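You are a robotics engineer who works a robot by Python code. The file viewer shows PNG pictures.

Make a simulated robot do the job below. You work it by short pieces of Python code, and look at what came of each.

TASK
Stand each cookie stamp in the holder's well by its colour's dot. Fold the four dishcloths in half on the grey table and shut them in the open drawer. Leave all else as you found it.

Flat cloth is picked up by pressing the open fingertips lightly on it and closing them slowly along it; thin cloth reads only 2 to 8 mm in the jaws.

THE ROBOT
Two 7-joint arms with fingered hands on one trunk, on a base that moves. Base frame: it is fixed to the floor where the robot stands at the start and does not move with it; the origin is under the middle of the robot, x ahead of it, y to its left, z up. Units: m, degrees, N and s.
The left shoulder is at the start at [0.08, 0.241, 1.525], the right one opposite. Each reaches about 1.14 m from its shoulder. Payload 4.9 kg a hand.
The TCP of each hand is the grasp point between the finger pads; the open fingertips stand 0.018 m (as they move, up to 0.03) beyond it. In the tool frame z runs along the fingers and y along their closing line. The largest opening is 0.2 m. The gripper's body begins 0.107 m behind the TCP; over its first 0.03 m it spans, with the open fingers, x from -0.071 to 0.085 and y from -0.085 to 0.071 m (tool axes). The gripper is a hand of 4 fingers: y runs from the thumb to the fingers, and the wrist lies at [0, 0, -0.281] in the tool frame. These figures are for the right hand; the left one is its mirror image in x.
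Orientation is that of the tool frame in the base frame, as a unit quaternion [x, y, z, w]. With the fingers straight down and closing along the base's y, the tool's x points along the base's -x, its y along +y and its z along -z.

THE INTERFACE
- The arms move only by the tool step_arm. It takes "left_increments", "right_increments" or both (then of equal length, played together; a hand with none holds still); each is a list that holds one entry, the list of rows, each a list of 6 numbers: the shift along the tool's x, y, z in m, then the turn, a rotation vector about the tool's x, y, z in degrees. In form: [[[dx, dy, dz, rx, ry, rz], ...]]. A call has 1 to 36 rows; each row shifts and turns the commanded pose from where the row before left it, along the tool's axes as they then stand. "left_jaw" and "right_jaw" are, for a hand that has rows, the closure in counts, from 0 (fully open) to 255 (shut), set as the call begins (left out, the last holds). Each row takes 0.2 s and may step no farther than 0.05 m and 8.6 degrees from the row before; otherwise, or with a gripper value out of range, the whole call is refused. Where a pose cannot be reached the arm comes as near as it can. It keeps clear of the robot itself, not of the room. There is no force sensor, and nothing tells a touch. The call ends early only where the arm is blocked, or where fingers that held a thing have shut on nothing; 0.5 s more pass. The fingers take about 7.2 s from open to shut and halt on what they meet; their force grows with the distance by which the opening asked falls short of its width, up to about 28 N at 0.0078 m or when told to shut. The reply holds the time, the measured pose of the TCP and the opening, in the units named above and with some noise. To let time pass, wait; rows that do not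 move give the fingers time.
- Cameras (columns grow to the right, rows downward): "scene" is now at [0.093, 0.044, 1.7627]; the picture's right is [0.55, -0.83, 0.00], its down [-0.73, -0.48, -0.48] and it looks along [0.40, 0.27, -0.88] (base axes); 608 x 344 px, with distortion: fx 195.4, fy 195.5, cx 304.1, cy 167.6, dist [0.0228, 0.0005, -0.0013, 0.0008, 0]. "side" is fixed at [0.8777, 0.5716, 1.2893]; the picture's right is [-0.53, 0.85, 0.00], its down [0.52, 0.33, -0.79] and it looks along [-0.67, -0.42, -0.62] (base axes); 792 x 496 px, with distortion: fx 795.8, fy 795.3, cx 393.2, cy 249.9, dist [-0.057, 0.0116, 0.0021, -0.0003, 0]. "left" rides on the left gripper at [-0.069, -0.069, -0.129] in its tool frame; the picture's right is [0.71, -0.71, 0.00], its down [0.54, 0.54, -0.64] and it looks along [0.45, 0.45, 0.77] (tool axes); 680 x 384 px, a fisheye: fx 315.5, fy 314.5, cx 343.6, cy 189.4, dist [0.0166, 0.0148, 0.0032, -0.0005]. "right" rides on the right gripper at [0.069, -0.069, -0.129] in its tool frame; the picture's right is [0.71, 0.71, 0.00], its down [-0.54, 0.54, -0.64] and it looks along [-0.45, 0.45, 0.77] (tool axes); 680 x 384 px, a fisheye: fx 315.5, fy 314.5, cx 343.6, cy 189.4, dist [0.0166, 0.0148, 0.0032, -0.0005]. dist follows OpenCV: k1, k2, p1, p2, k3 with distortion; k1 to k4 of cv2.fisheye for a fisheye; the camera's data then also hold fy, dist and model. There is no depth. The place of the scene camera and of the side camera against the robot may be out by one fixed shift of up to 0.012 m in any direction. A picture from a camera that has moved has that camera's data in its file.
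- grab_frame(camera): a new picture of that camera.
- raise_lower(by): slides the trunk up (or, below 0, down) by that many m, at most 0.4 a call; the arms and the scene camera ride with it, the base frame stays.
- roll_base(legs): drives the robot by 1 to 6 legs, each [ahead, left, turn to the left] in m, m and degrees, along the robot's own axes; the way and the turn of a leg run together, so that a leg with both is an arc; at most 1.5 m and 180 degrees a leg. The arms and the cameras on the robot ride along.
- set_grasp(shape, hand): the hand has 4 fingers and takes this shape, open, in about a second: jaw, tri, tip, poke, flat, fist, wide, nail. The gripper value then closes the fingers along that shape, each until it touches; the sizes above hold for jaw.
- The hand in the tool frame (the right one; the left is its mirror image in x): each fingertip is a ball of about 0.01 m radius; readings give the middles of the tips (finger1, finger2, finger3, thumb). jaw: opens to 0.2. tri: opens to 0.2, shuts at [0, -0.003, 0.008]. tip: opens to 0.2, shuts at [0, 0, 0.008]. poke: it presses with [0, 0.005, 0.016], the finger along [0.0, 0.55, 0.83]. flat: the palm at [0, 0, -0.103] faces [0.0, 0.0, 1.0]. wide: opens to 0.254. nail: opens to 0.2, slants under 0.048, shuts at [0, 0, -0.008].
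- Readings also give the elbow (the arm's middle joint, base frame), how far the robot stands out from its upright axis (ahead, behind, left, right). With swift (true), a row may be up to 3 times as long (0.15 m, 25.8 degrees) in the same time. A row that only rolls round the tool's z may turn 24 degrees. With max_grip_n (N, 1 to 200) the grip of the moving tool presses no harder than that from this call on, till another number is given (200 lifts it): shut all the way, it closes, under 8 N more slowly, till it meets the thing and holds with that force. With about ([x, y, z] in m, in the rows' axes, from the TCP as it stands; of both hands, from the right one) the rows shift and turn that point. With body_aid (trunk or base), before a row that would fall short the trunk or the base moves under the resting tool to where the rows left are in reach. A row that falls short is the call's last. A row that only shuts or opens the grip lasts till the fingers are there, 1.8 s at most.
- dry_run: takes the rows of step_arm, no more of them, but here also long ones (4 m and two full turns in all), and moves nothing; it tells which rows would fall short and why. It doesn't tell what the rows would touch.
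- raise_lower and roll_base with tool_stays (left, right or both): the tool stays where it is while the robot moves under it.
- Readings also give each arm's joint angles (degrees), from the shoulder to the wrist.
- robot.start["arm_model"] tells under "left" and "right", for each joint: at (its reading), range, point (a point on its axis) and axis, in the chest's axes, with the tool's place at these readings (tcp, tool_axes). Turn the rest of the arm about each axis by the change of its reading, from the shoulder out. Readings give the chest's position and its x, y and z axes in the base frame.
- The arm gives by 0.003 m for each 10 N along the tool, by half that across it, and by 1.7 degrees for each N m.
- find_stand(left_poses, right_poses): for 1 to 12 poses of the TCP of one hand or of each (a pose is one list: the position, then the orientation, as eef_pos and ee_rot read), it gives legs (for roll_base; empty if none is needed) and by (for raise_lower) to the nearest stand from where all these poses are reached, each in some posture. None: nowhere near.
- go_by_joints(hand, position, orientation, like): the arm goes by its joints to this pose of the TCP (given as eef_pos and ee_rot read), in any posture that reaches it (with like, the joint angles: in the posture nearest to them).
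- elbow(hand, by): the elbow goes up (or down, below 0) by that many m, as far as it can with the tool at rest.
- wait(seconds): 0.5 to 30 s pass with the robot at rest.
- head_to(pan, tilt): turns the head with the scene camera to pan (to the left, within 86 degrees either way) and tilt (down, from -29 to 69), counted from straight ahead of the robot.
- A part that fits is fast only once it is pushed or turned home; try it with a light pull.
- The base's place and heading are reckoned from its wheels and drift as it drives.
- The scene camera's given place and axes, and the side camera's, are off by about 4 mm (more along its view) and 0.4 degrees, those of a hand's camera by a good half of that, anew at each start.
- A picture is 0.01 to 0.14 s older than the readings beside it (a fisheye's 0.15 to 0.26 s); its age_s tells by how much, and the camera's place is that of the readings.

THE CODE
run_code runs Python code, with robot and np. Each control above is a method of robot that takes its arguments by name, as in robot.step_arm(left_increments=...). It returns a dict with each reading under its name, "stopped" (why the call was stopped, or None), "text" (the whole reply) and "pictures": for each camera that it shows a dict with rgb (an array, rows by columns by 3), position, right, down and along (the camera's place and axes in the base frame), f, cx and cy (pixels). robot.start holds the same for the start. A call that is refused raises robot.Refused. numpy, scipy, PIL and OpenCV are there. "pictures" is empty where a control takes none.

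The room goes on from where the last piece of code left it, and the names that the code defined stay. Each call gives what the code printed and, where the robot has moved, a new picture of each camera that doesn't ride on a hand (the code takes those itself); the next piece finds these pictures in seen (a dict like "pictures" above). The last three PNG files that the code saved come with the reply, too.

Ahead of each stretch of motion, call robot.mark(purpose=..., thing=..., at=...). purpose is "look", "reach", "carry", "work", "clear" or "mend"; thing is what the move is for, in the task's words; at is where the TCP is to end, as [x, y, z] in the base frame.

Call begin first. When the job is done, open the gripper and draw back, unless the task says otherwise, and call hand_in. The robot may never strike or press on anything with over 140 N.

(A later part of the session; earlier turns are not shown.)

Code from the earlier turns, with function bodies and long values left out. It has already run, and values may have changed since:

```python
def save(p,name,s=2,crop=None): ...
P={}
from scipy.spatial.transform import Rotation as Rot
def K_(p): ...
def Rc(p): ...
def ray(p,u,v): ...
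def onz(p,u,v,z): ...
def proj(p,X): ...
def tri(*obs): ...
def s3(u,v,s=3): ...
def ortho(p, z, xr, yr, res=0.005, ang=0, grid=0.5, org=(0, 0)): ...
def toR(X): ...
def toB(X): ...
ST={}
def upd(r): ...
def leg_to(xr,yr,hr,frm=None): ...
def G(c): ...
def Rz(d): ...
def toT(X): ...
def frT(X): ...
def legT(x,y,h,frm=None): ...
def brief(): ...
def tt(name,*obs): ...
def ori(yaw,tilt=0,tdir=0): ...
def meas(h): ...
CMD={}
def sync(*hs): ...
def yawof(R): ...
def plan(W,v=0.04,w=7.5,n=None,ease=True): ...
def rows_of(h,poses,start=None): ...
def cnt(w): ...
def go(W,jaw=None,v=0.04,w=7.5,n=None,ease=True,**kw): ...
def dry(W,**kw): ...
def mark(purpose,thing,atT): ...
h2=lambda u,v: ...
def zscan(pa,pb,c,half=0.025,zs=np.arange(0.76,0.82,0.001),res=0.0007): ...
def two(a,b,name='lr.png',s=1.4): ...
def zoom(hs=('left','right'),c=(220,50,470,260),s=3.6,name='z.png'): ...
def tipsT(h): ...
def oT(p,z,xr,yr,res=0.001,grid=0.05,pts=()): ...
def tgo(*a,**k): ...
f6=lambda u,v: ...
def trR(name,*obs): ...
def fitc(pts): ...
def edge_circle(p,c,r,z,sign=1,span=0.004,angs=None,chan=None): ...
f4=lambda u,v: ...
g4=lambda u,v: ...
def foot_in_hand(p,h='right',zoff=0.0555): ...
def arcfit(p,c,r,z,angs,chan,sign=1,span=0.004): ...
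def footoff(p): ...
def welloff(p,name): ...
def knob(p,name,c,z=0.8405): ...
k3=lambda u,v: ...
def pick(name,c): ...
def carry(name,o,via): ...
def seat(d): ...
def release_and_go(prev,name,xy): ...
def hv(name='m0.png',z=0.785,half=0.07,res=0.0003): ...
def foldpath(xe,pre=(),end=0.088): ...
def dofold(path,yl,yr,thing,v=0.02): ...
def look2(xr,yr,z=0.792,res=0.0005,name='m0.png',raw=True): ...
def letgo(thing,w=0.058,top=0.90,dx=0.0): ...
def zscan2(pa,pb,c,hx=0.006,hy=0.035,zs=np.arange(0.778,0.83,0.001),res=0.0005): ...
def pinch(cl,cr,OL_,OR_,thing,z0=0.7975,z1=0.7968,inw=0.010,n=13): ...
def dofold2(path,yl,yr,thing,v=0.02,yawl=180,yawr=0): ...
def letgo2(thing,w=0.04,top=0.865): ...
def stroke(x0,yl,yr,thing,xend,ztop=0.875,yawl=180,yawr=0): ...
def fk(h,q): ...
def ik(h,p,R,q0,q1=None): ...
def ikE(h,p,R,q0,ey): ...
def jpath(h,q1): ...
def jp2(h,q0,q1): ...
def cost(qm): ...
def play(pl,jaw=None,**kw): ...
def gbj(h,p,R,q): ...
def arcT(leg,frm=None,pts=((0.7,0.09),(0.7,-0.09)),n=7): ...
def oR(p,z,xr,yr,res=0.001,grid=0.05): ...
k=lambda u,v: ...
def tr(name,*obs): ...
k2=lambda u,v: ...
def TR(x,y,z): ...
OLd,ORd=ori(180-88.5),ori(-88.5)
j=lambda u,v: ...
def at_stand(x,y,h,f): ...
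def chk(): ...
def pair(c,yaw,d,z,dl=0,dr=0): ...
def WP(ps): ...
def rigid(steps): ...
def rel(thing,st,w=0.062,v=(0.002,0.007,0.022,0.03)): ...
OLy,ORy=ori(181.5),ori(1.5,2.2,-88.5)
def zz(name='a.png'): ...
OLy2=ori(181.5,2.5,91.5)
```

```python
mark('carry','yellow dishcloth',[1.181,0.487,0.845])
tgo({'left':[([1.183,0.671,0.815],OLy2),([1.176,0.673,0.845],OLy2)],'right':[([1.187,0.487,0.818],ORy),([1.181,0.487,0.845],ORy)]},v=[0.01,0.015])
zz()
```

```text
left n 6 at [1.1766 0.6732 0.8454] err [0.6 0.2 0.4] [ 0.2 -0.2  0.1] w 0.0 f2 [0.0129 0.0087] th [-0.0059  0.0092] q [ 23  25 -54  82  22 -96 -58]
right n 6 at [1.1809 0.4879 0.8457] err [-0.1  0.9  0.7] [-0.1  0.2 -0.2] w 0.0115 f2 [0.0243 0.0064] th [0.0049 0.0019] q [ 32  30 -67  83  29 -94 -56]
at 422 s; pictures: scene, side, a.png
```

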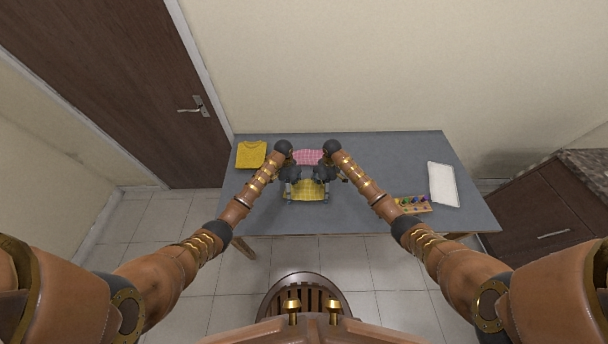

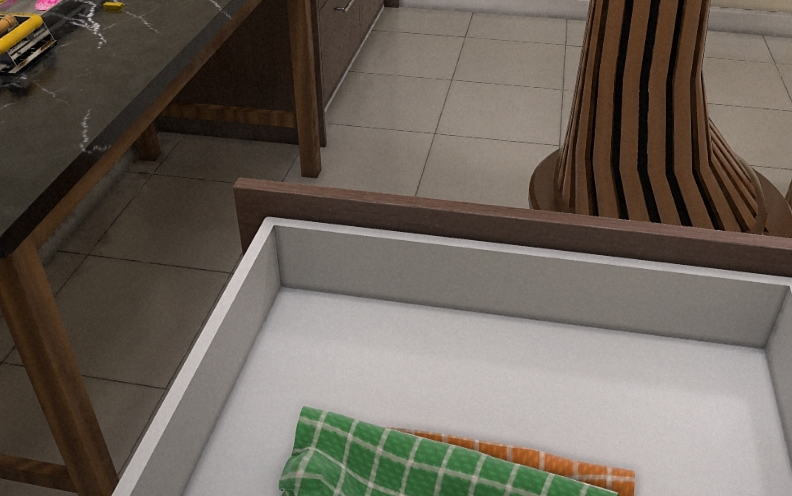

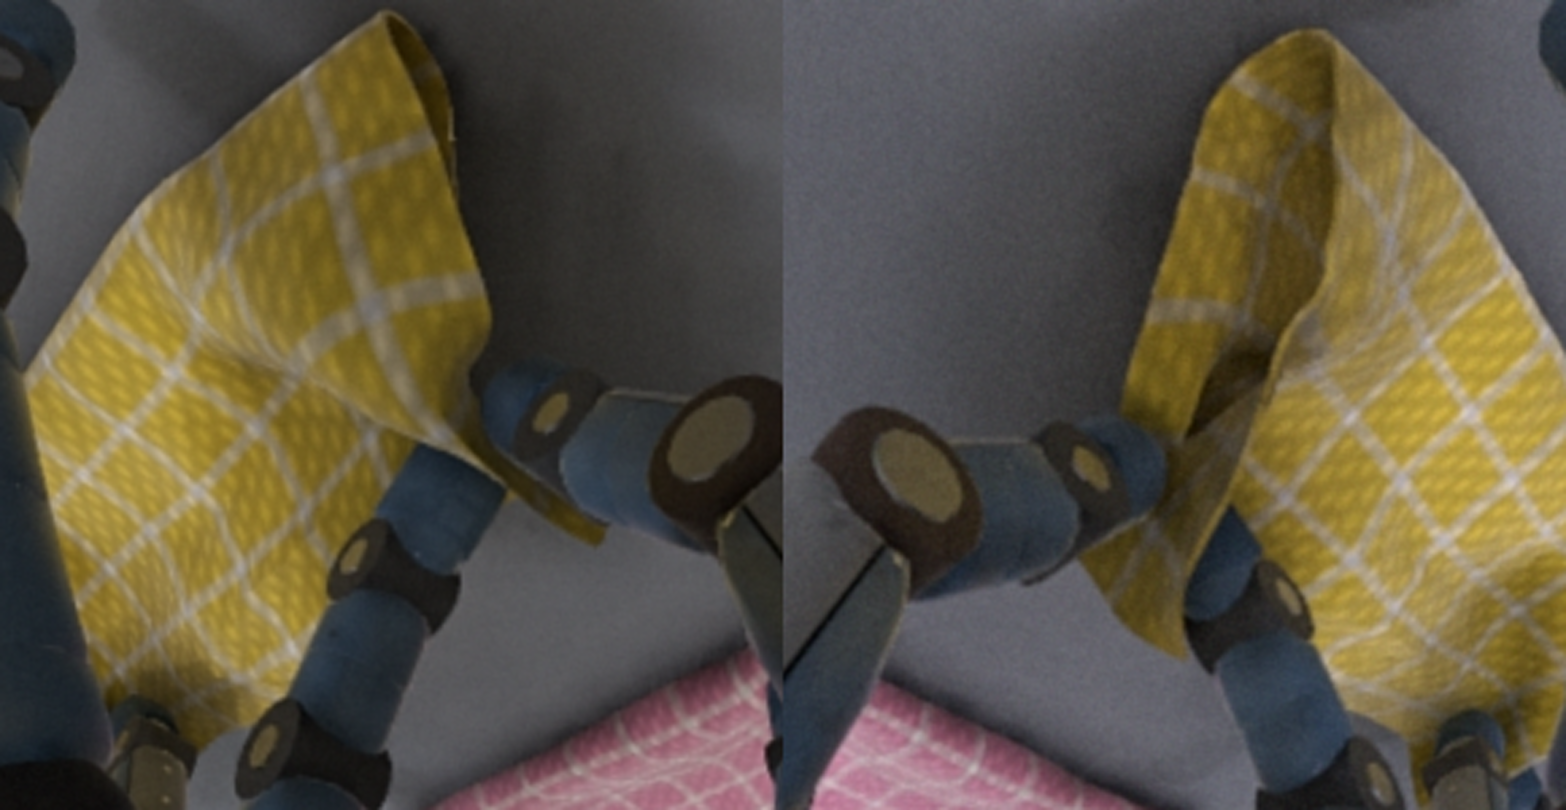

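```python
W=rigid([(1.175,0.58,0.91,0),(1.19,0.58,0.99,-1.5)])
mark('carry','yellow dishcloth',W['right'][-1][0])
tgo(W,v=[0.022,0.03])
two(G('left'),G('right'),s=1.2); save(G('scene'),'a.png',6,(250,110,360,220))
for h in('left','right'): print(h,np.round(ST[h+'_fingertips'],4).tolist())
lg=legT(0.26,0.08,-88.5); print(lg); print(arcT(lg,pts=((0.79,0.1),(0.79,-0.1),(0.55,0)),n=9))
```

```text
left n 8 at [1.1905 0.6733 0.9901] err [0.6 0.3 0.1] [0.1 0.  0.2] w 0.0 f2 [0.0129 0.0087] th [-0.0059  0.0092] q [  21   32  -51   94   29 -112  -54]
right n 8 at [1.1905 0.4884 0.99  ] err [0.5 1.4 0. ] [-0.   0.2  0.1] w 0.0115 f2 [0.0243 0.0064] th [0.0049 0.0019] q [  30   36  -61   95   35 -109  -49]
left [[-0.1157, -0.0006, 0.006], [0.0002, 0.0129, 0.0087], [0.1153, 0.0002, 0.0061], [0.0006, -0.0059, 0.0092]]
right [[0.1163, 0.0001, 0.0055], [-0.0003, 0.0243, 0.0064], [-0.128, 0.0001, 0.001], [-0.0006, 0.0049, 0.0019]]
[0.17635103253894693, -0.6036463020011837, -89.4]
[[  0.52   0.58   0.9    1.31   0.7    1.31   0.5    1.07   0.59]
 [  0.54   0.51 -10.27   1.33   0.46   1.3    0.27   1.08   0.41]
 [  0.54   0.43 -21.45   1.31   0.23   1.24   0.05   1.05   0.23]
 [  0.52   0.35 -32.62   1.24   0.01   1.14  -0.16   0.99   0.05]
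 [  0.49   0.28 -43.8    1.13  -0.2    1.    -0.34   0.89  -0.1 ]
 [  0.45   0.21 -54.98   0.99  -0.38   0.82  -0.49   0.77  -0.24]
 [  0.4    0.16 -66.15   0.81  -0.53   0.62  -0.61   0.62  -0.35]
 [  0.33   0.11 -77.32   0.6   -0.64   0.41  -0.68   0.45  -0.43]
 [  0.26   0.08 -88.5    0.38  -0.71   0.18  -0.71   0.27  -0.47]]
at 424 s; pictures: scene, side, lr.png, a.png
```

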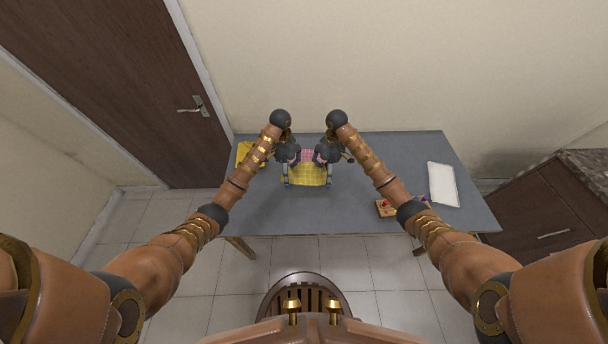

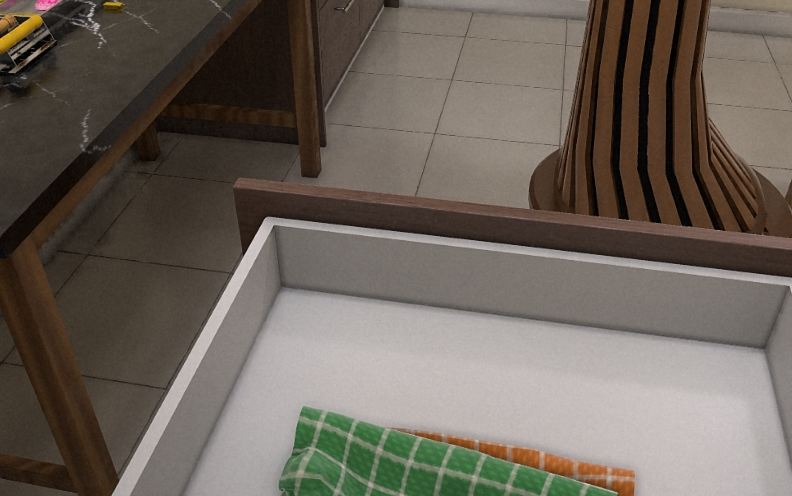

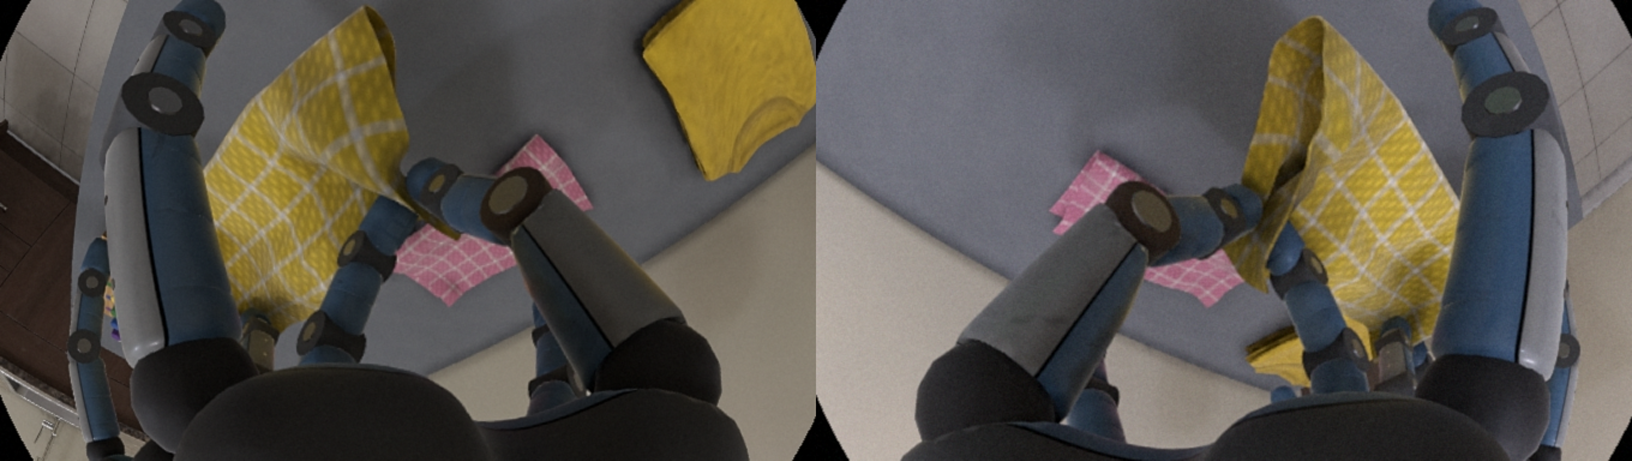

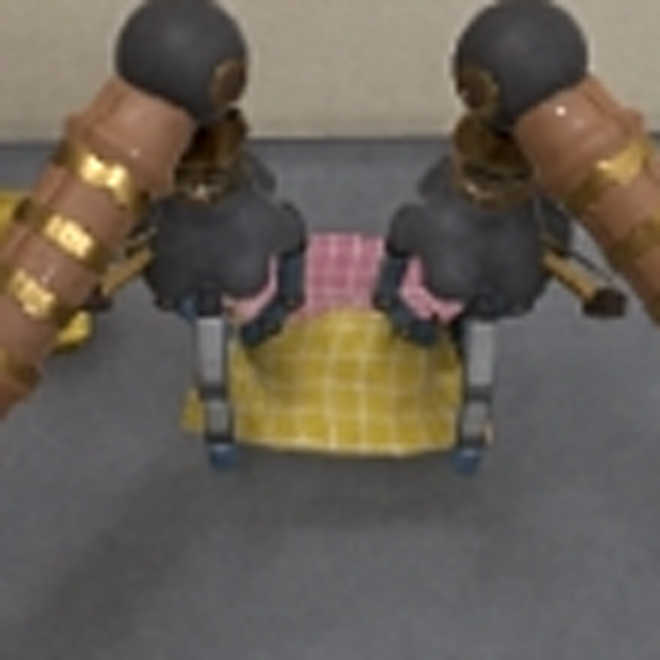

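```python
mark('carry','yellow dishcloth',[0.183,-0.59,0.99])
r=upd(robot.roll_base(legs=[lg])); sync(); brief()
for c in('left','right','scene','side'): P['d8'+c]=G(c)
save(np.hstack([oR(P['d8'+c],0.767,(0.38,1.0),(-0.05,0.58),0.0009) for c in('left','right')]),'a.png',1)
save(np.hstack([oR(P['d8'+c],0.848,(0.36,0.95),(-0.05,0.58),0.0009) for c in('left','right')]),'b.png',1)
two(P['d8left'],P['d8right'],s=1.2)
```

```text
left T [ 0.3667 -0.59    0.9899] w 0.0 tip q [21.2, 32.4, -50.6, 93.7, 28.8, -111.6, -54.3] elbT [ 0.58 -0.24  1.14]
right T [ 0.181  -0.595   0.9897] w 0.0115 tip q [30.3, 36.1, -61.7, 95.6, 34.9, -109.4, -49.3] elbT [-0.08 -0.28  1.16]
base T [0.261 0.078] -87.6 chest z 1.5081 t 428.9
at 429 s; pictures: scene, side, a.png, b.png, lr.png
```

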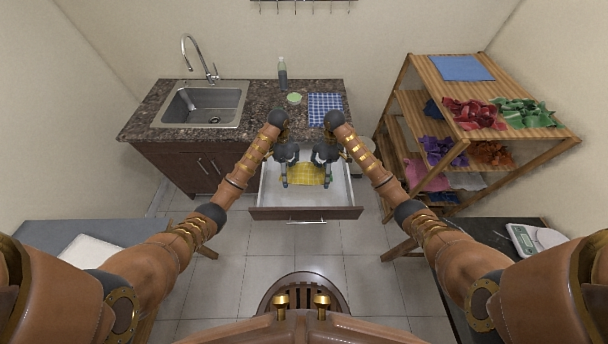

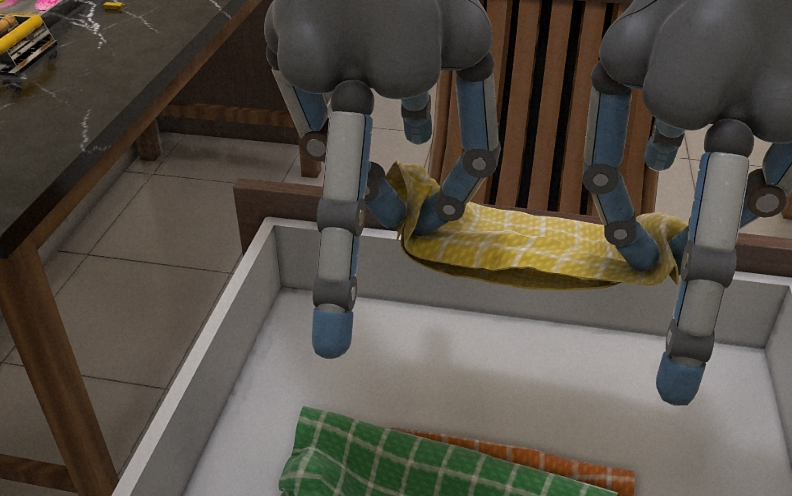

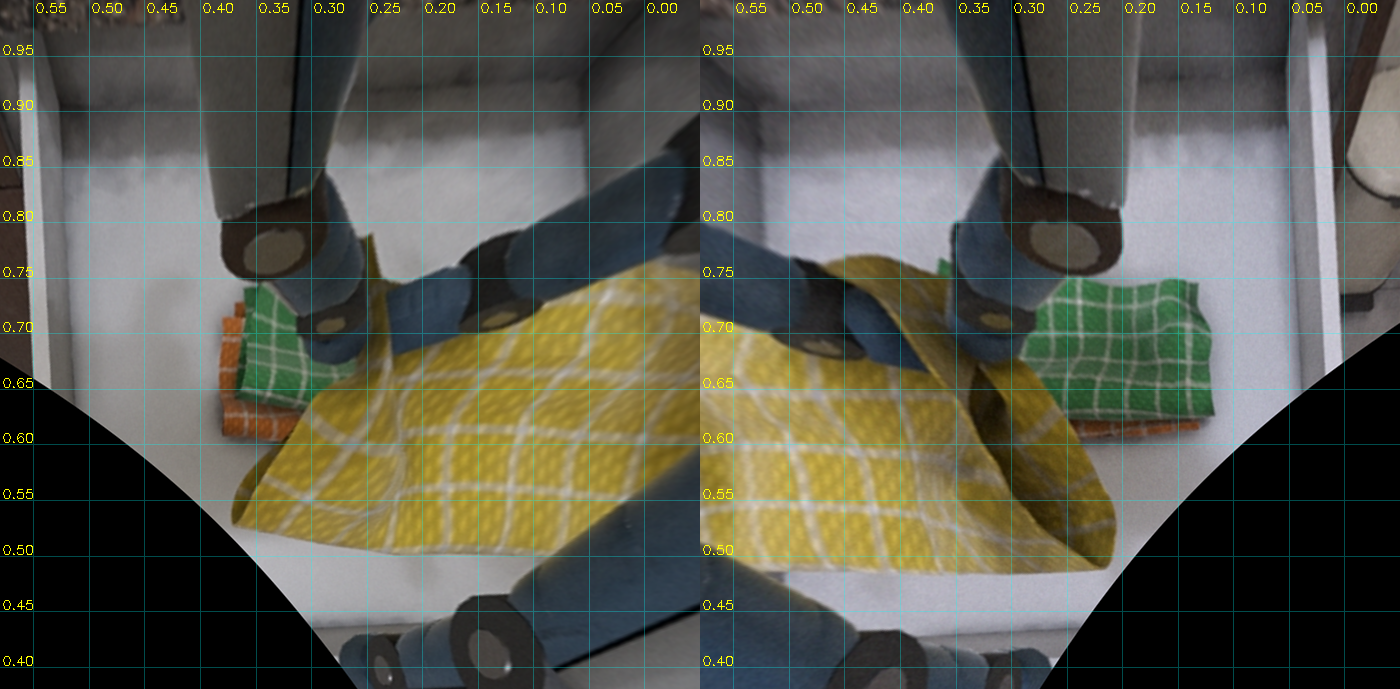

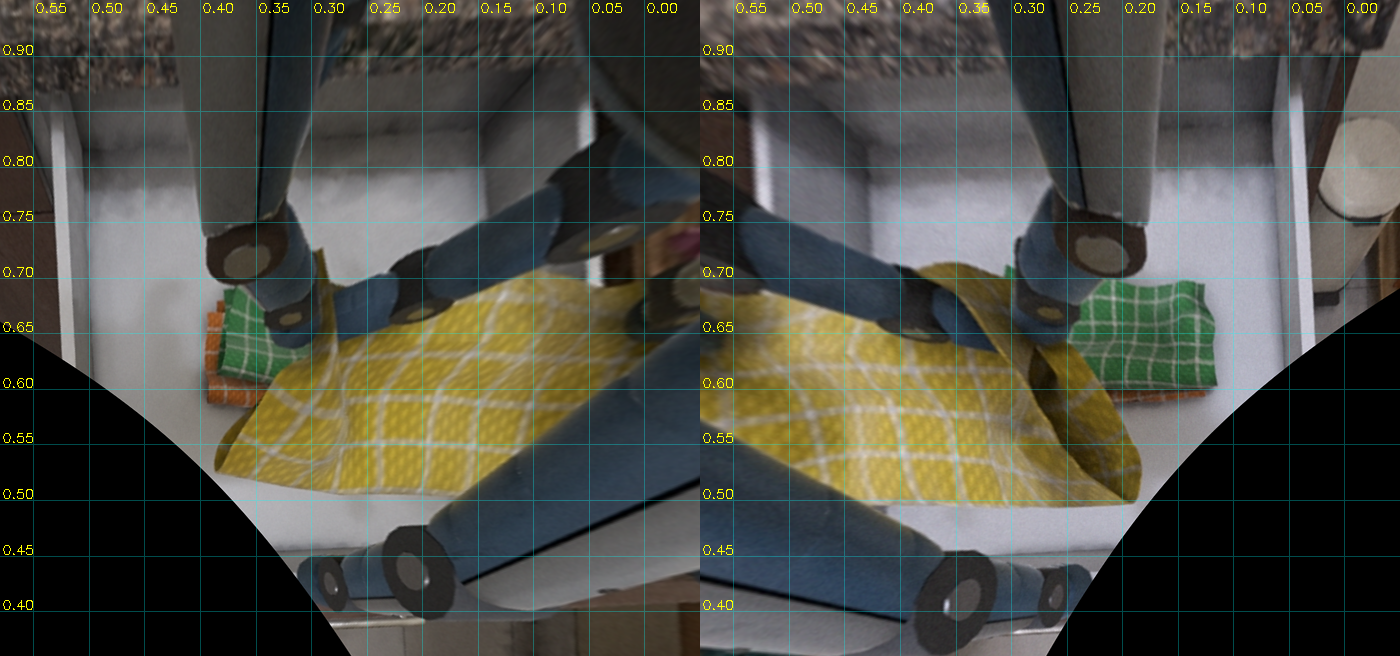

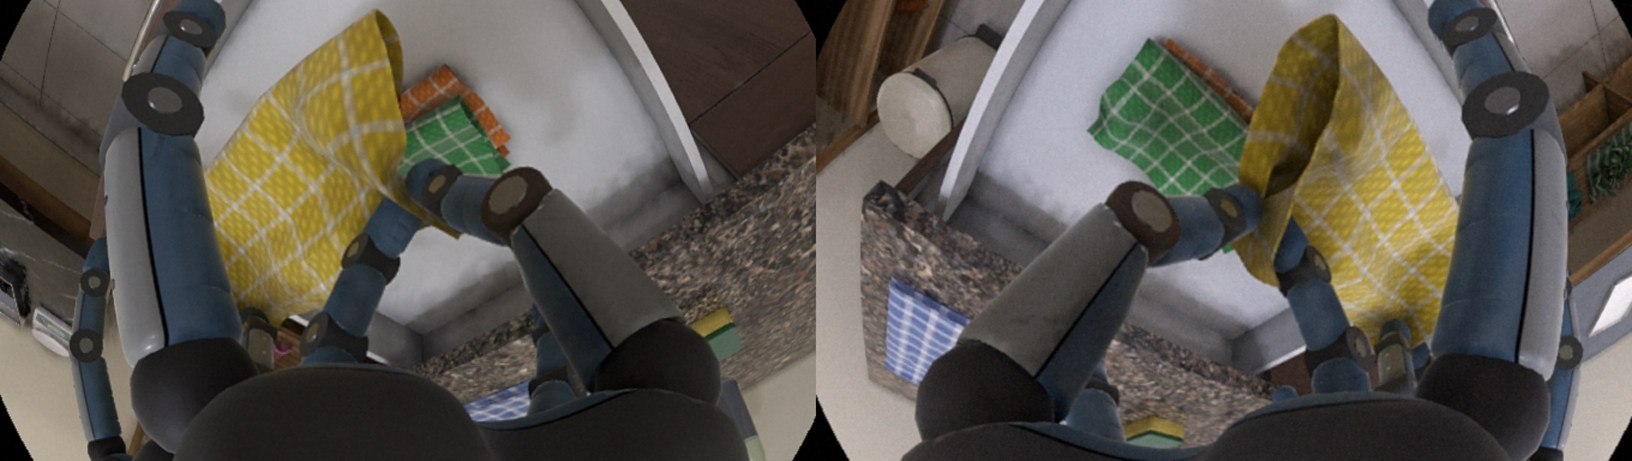

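```python
def rigid2(steps,tdir):
    pl,Rl=CMD['left']; pr,Rr=CMD['right']; c=(pl+pr)/2; W={'left':[],'right':[]}
    ax=np.array([-np.sin(np.radians(tdir)),np.cos(np.radians(tdir)),0])
    for x,y,z,a,t in steps:
        Rm=Rot.from_rotvec(ax*np.radians(t)).as_matrix()@Rz(a); cn=np.array([x,y,z])
        W['left'].append((cn+Rm@(pl-c),Rm@Rl)); W['right'].append((cn+Rm@(pr-c),Rm@Rr))
    return W
path=[(0.587,0.92,1),(0.586,0.862,3),(0.592,0.826,5),(0.603,0.802,6)]
W=rigid2([(0.275,-x,z,1.2,t) for x,z,t in path],93)
vv=[0.033,0.025,0.015,0.010]
dry(W,v=vv)
mark('carry','yellow dishcloth',W['right'][-1][0])
tgo(W,v=vv)
for c in('left','right','side'): P['d9'+c]=G(c)
two(P['d9left'],P['d9right'],s=1.2)
save(np.hstack([oR(P['d9'+c],0.775,(0.42,0.76),(0.10,0.45),0.0005,0.02) for c in('left','right')]),'a.png',1)
for h in('left','right'): print(h,toR(frT(tipsT(h))).round(3).tolist())
```

```text
12 every row is in reach
left fingertips at the last pose, as now bent (base frame): [[0.318, 0.514, 0.784], [0.431, 0.551, 0.794], [0.527, 0.609, 0.808], [0.421, 0.567, 0.793]]
right fingertips at the last pose, as now bent (base frame): [[0.394, 0.346, 0.784], [0.487, 0.414, 0.796], [0.614, 0.445, 0.815], [0.496, 0.398, 0.801]]
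left n 12 at [ 0.3681 -0.5991  0.8023] err [ 0.4 -0.5  0.2] [-0.1 -0.2 -0.1] w 0.0 f2 [0.013  0.0088] th [-0.0059  0.0092] q [ 22  24 -54  77  18 -85 -60]
right n 12 at [ 0.1825 -0.6078  0.802 ] err [ 0.3 -0.4  0.1] [0.1 0.  0.1] w 0.0115 f2 [0.0241 0.0067] th [0.0058 0.0021] q [ 32  28 -68  78  24 -84 -57]
left [[0.485, 0.363, 0.784], [0.603, 0.355, 0.794], [0.714, 0.373, 0.808], [0.6, 0.374, 0.793]]
right [[0.493, 0.177, 0.784], [0.605, 0.207, 0.796], [0.735, 0.189, 0.814], [0.607, 0.188, 0.8]]
at 432 s; pictures: scene, side, lr.png, a.png
```

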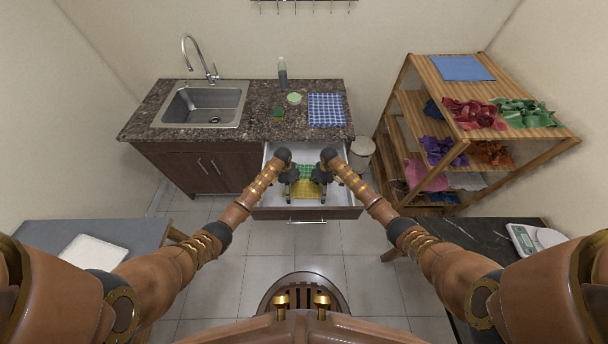

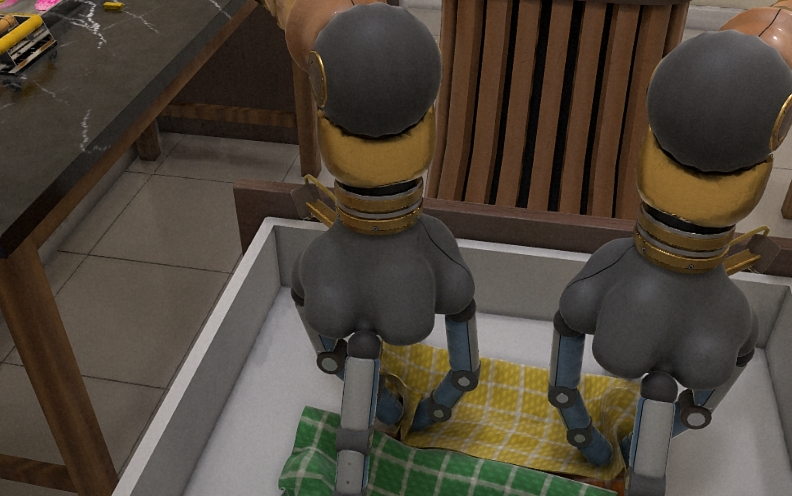

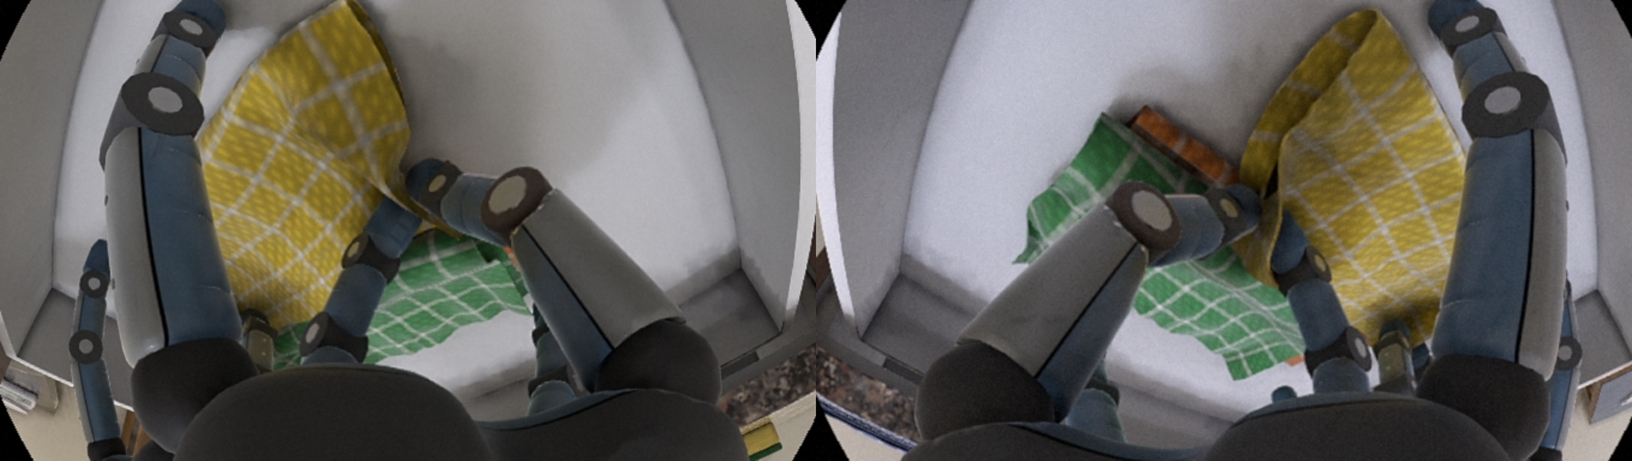

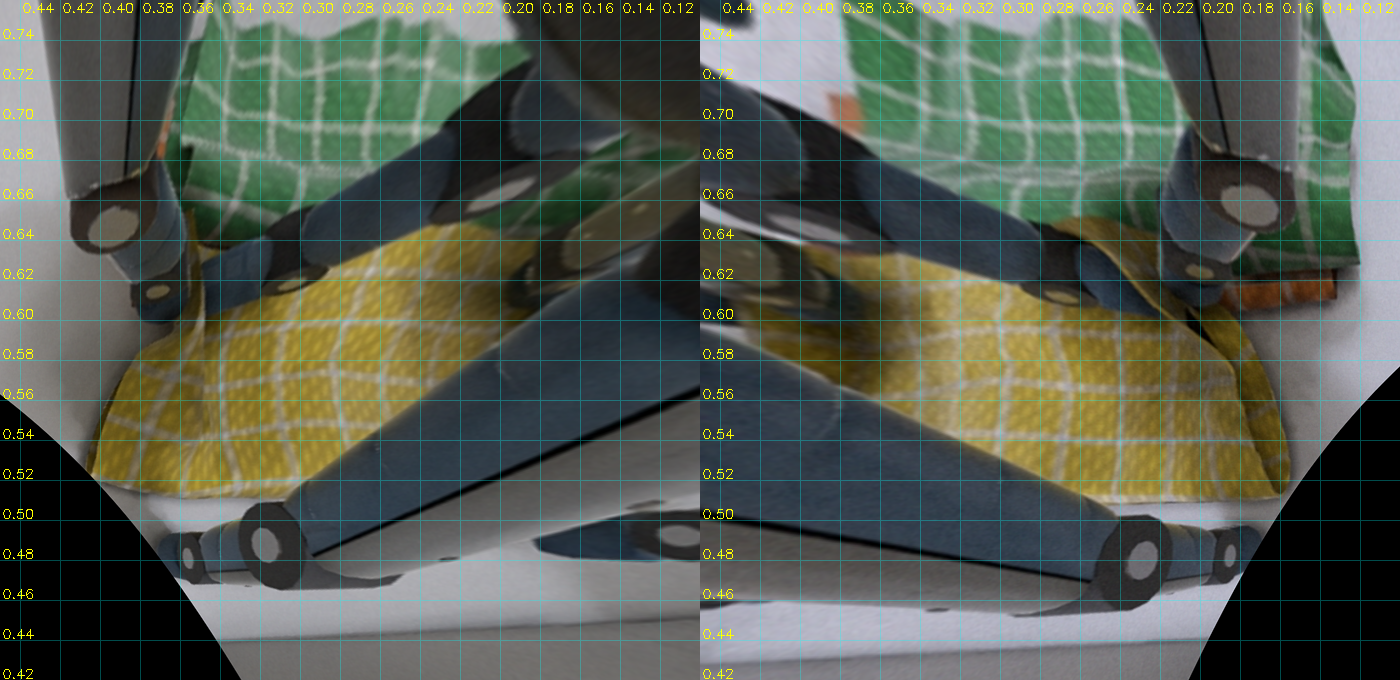

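```python
def rel2(thing,st,w=0.036,v=(0.002,0.006,0.008,0.022,0.03),keep=3):
    pl,Rl=CMD['left']; pr,Rr=CMD['right']; u=(pl-pr); u[2]=0; u/=np.linalg.norm(u); f=np.array([u[1],-u[0],0])
    g=lambda p,a,b,z:[*(p+u*a+f*b)[:2],z]
    W={'left':[(g(pl,a,b,z),Rl if i<keep else OLd) for i,(a,b,z) in enumerate(st)],'right':[(g(pr,-a,b,z),Rr if i<keep else ORd) for i,(a,b,z) in enumerate(st)]}
    mark('clear',thing,W['right'][-1][0]); tgo(W,v=list(v),jaw={'left':w,'right':w})
rel2('yellow dishcloth',((0.008,0.001,0.802),(0.040,0.002,0.800),(0.047,0.003,0.814),(0.04,0.012,0.865),(0.022,0.025,0.93)))
for c in('left','right','side','scene'): P['e1'+c]=G(c)
two(P['e1left'],P['e1right'],s=1.2); save(P['e1side'],'b.png',2.5,(200,250,792,496))
save(np.hstack([oR(P['e1'+c],0.78,(0.46,0.80),(0.10,0.45),0.0005,0.02) for c in('left','right')]),'a.png',1)
```

```text
left n 18 at [ 0.3918 -0.6226  0.9293] err [ 0.9 -0.1 -0.7] [-0.1 -0.1 -0. ] w 0.0331 f2 [0.021  0.0067] th [-0.0279  0.0077] q [  20   34  -51   83   26 -104  -59]
right n 18 at [ 0.1618 -0.6334  0.93  ] err [0.3 0.  0. ] [-0.1  0.1  0.1] w 0.0336 f2 [0.0212 0.0053] th [-0.0283  0.0082] q [  29   38  -62   84   33 -101  -54]
at 437 s; pictures: scene, side, lr.png, b.png, a.png
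```

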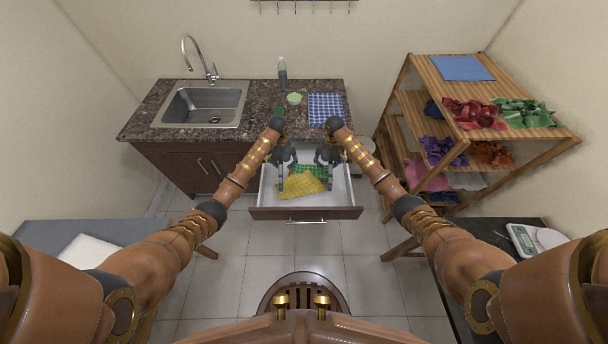

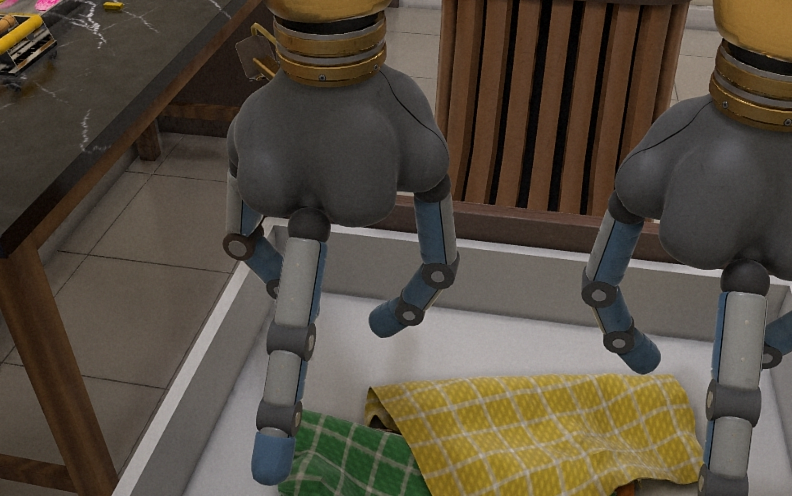

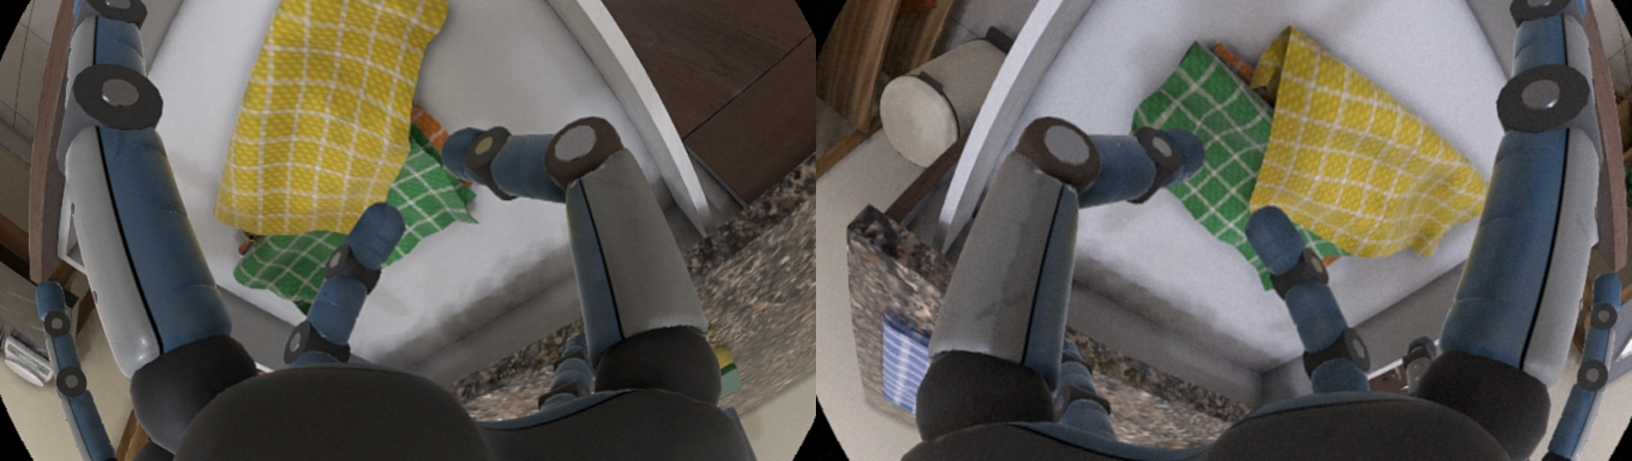

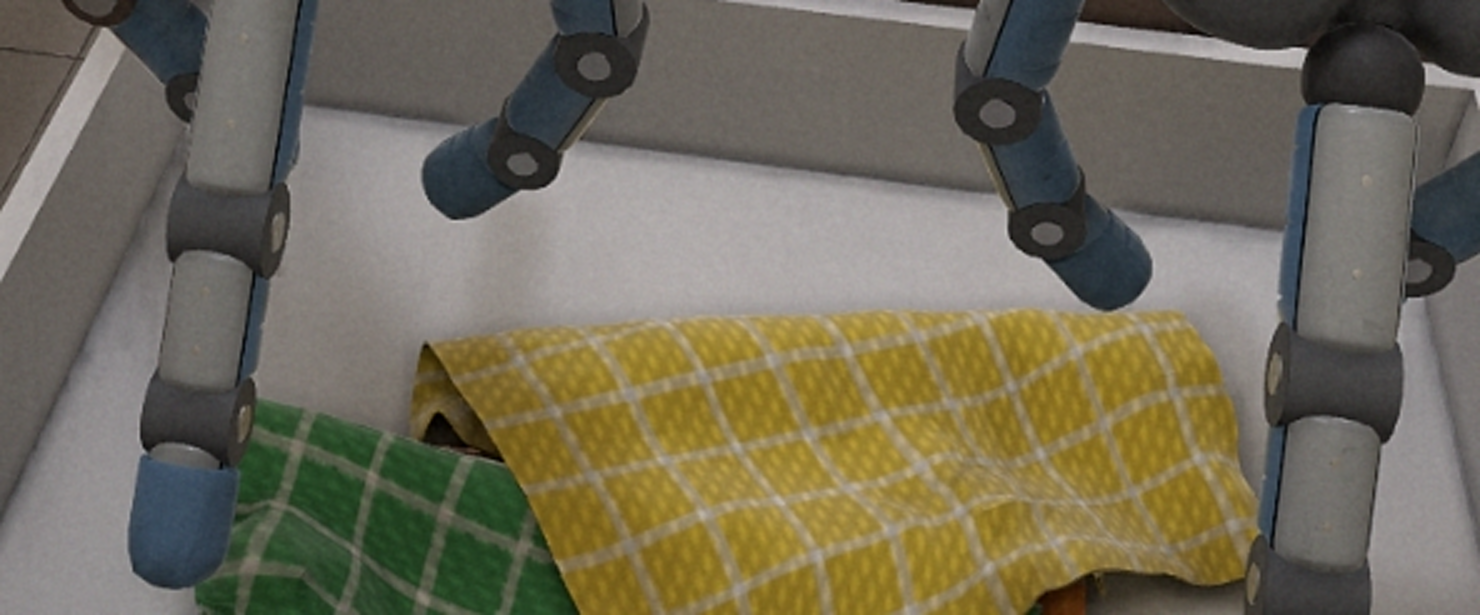

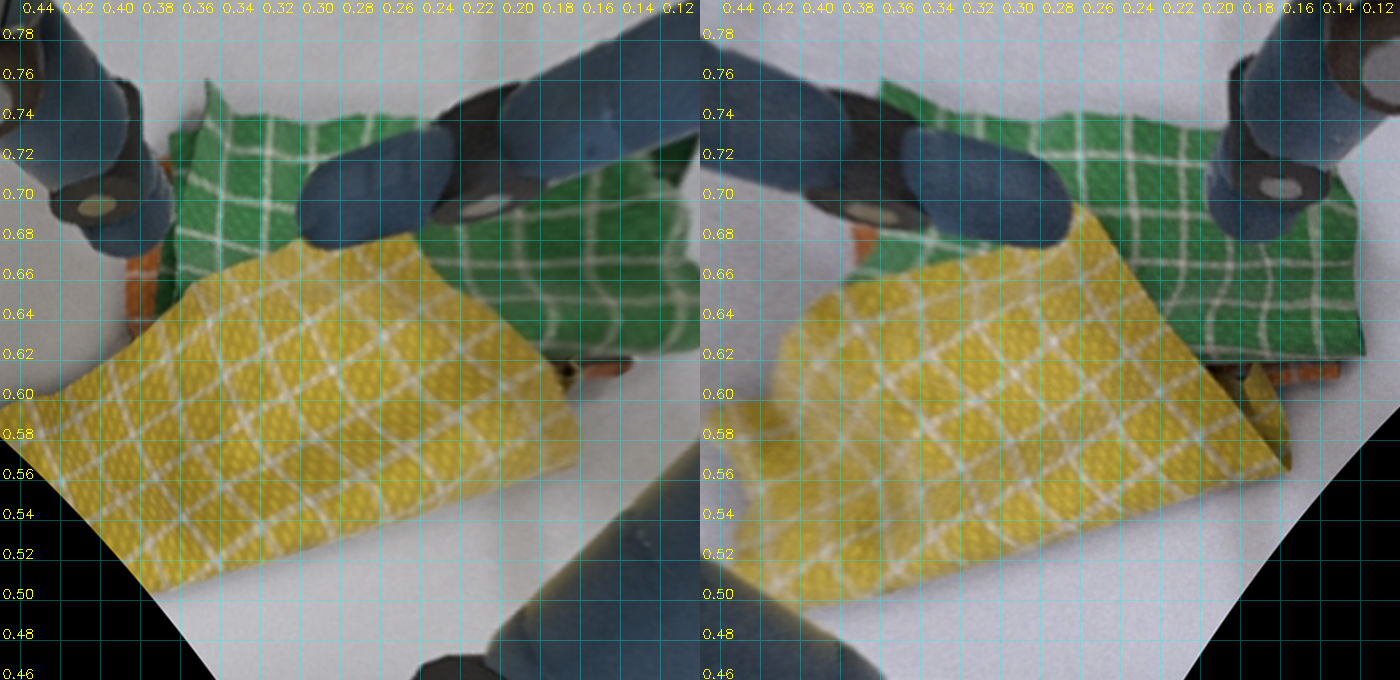

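```python
save(P['e1left'],'a.png',4.2,(150,0,450,260)); save(P['e1right'],'b.png',4.2,(250,0,590,260)); save(P['e1scene'],'c.png',10,(255,150,355,215))
```

```text
at 437 s; pictures: a.png, b.png, c.png
```

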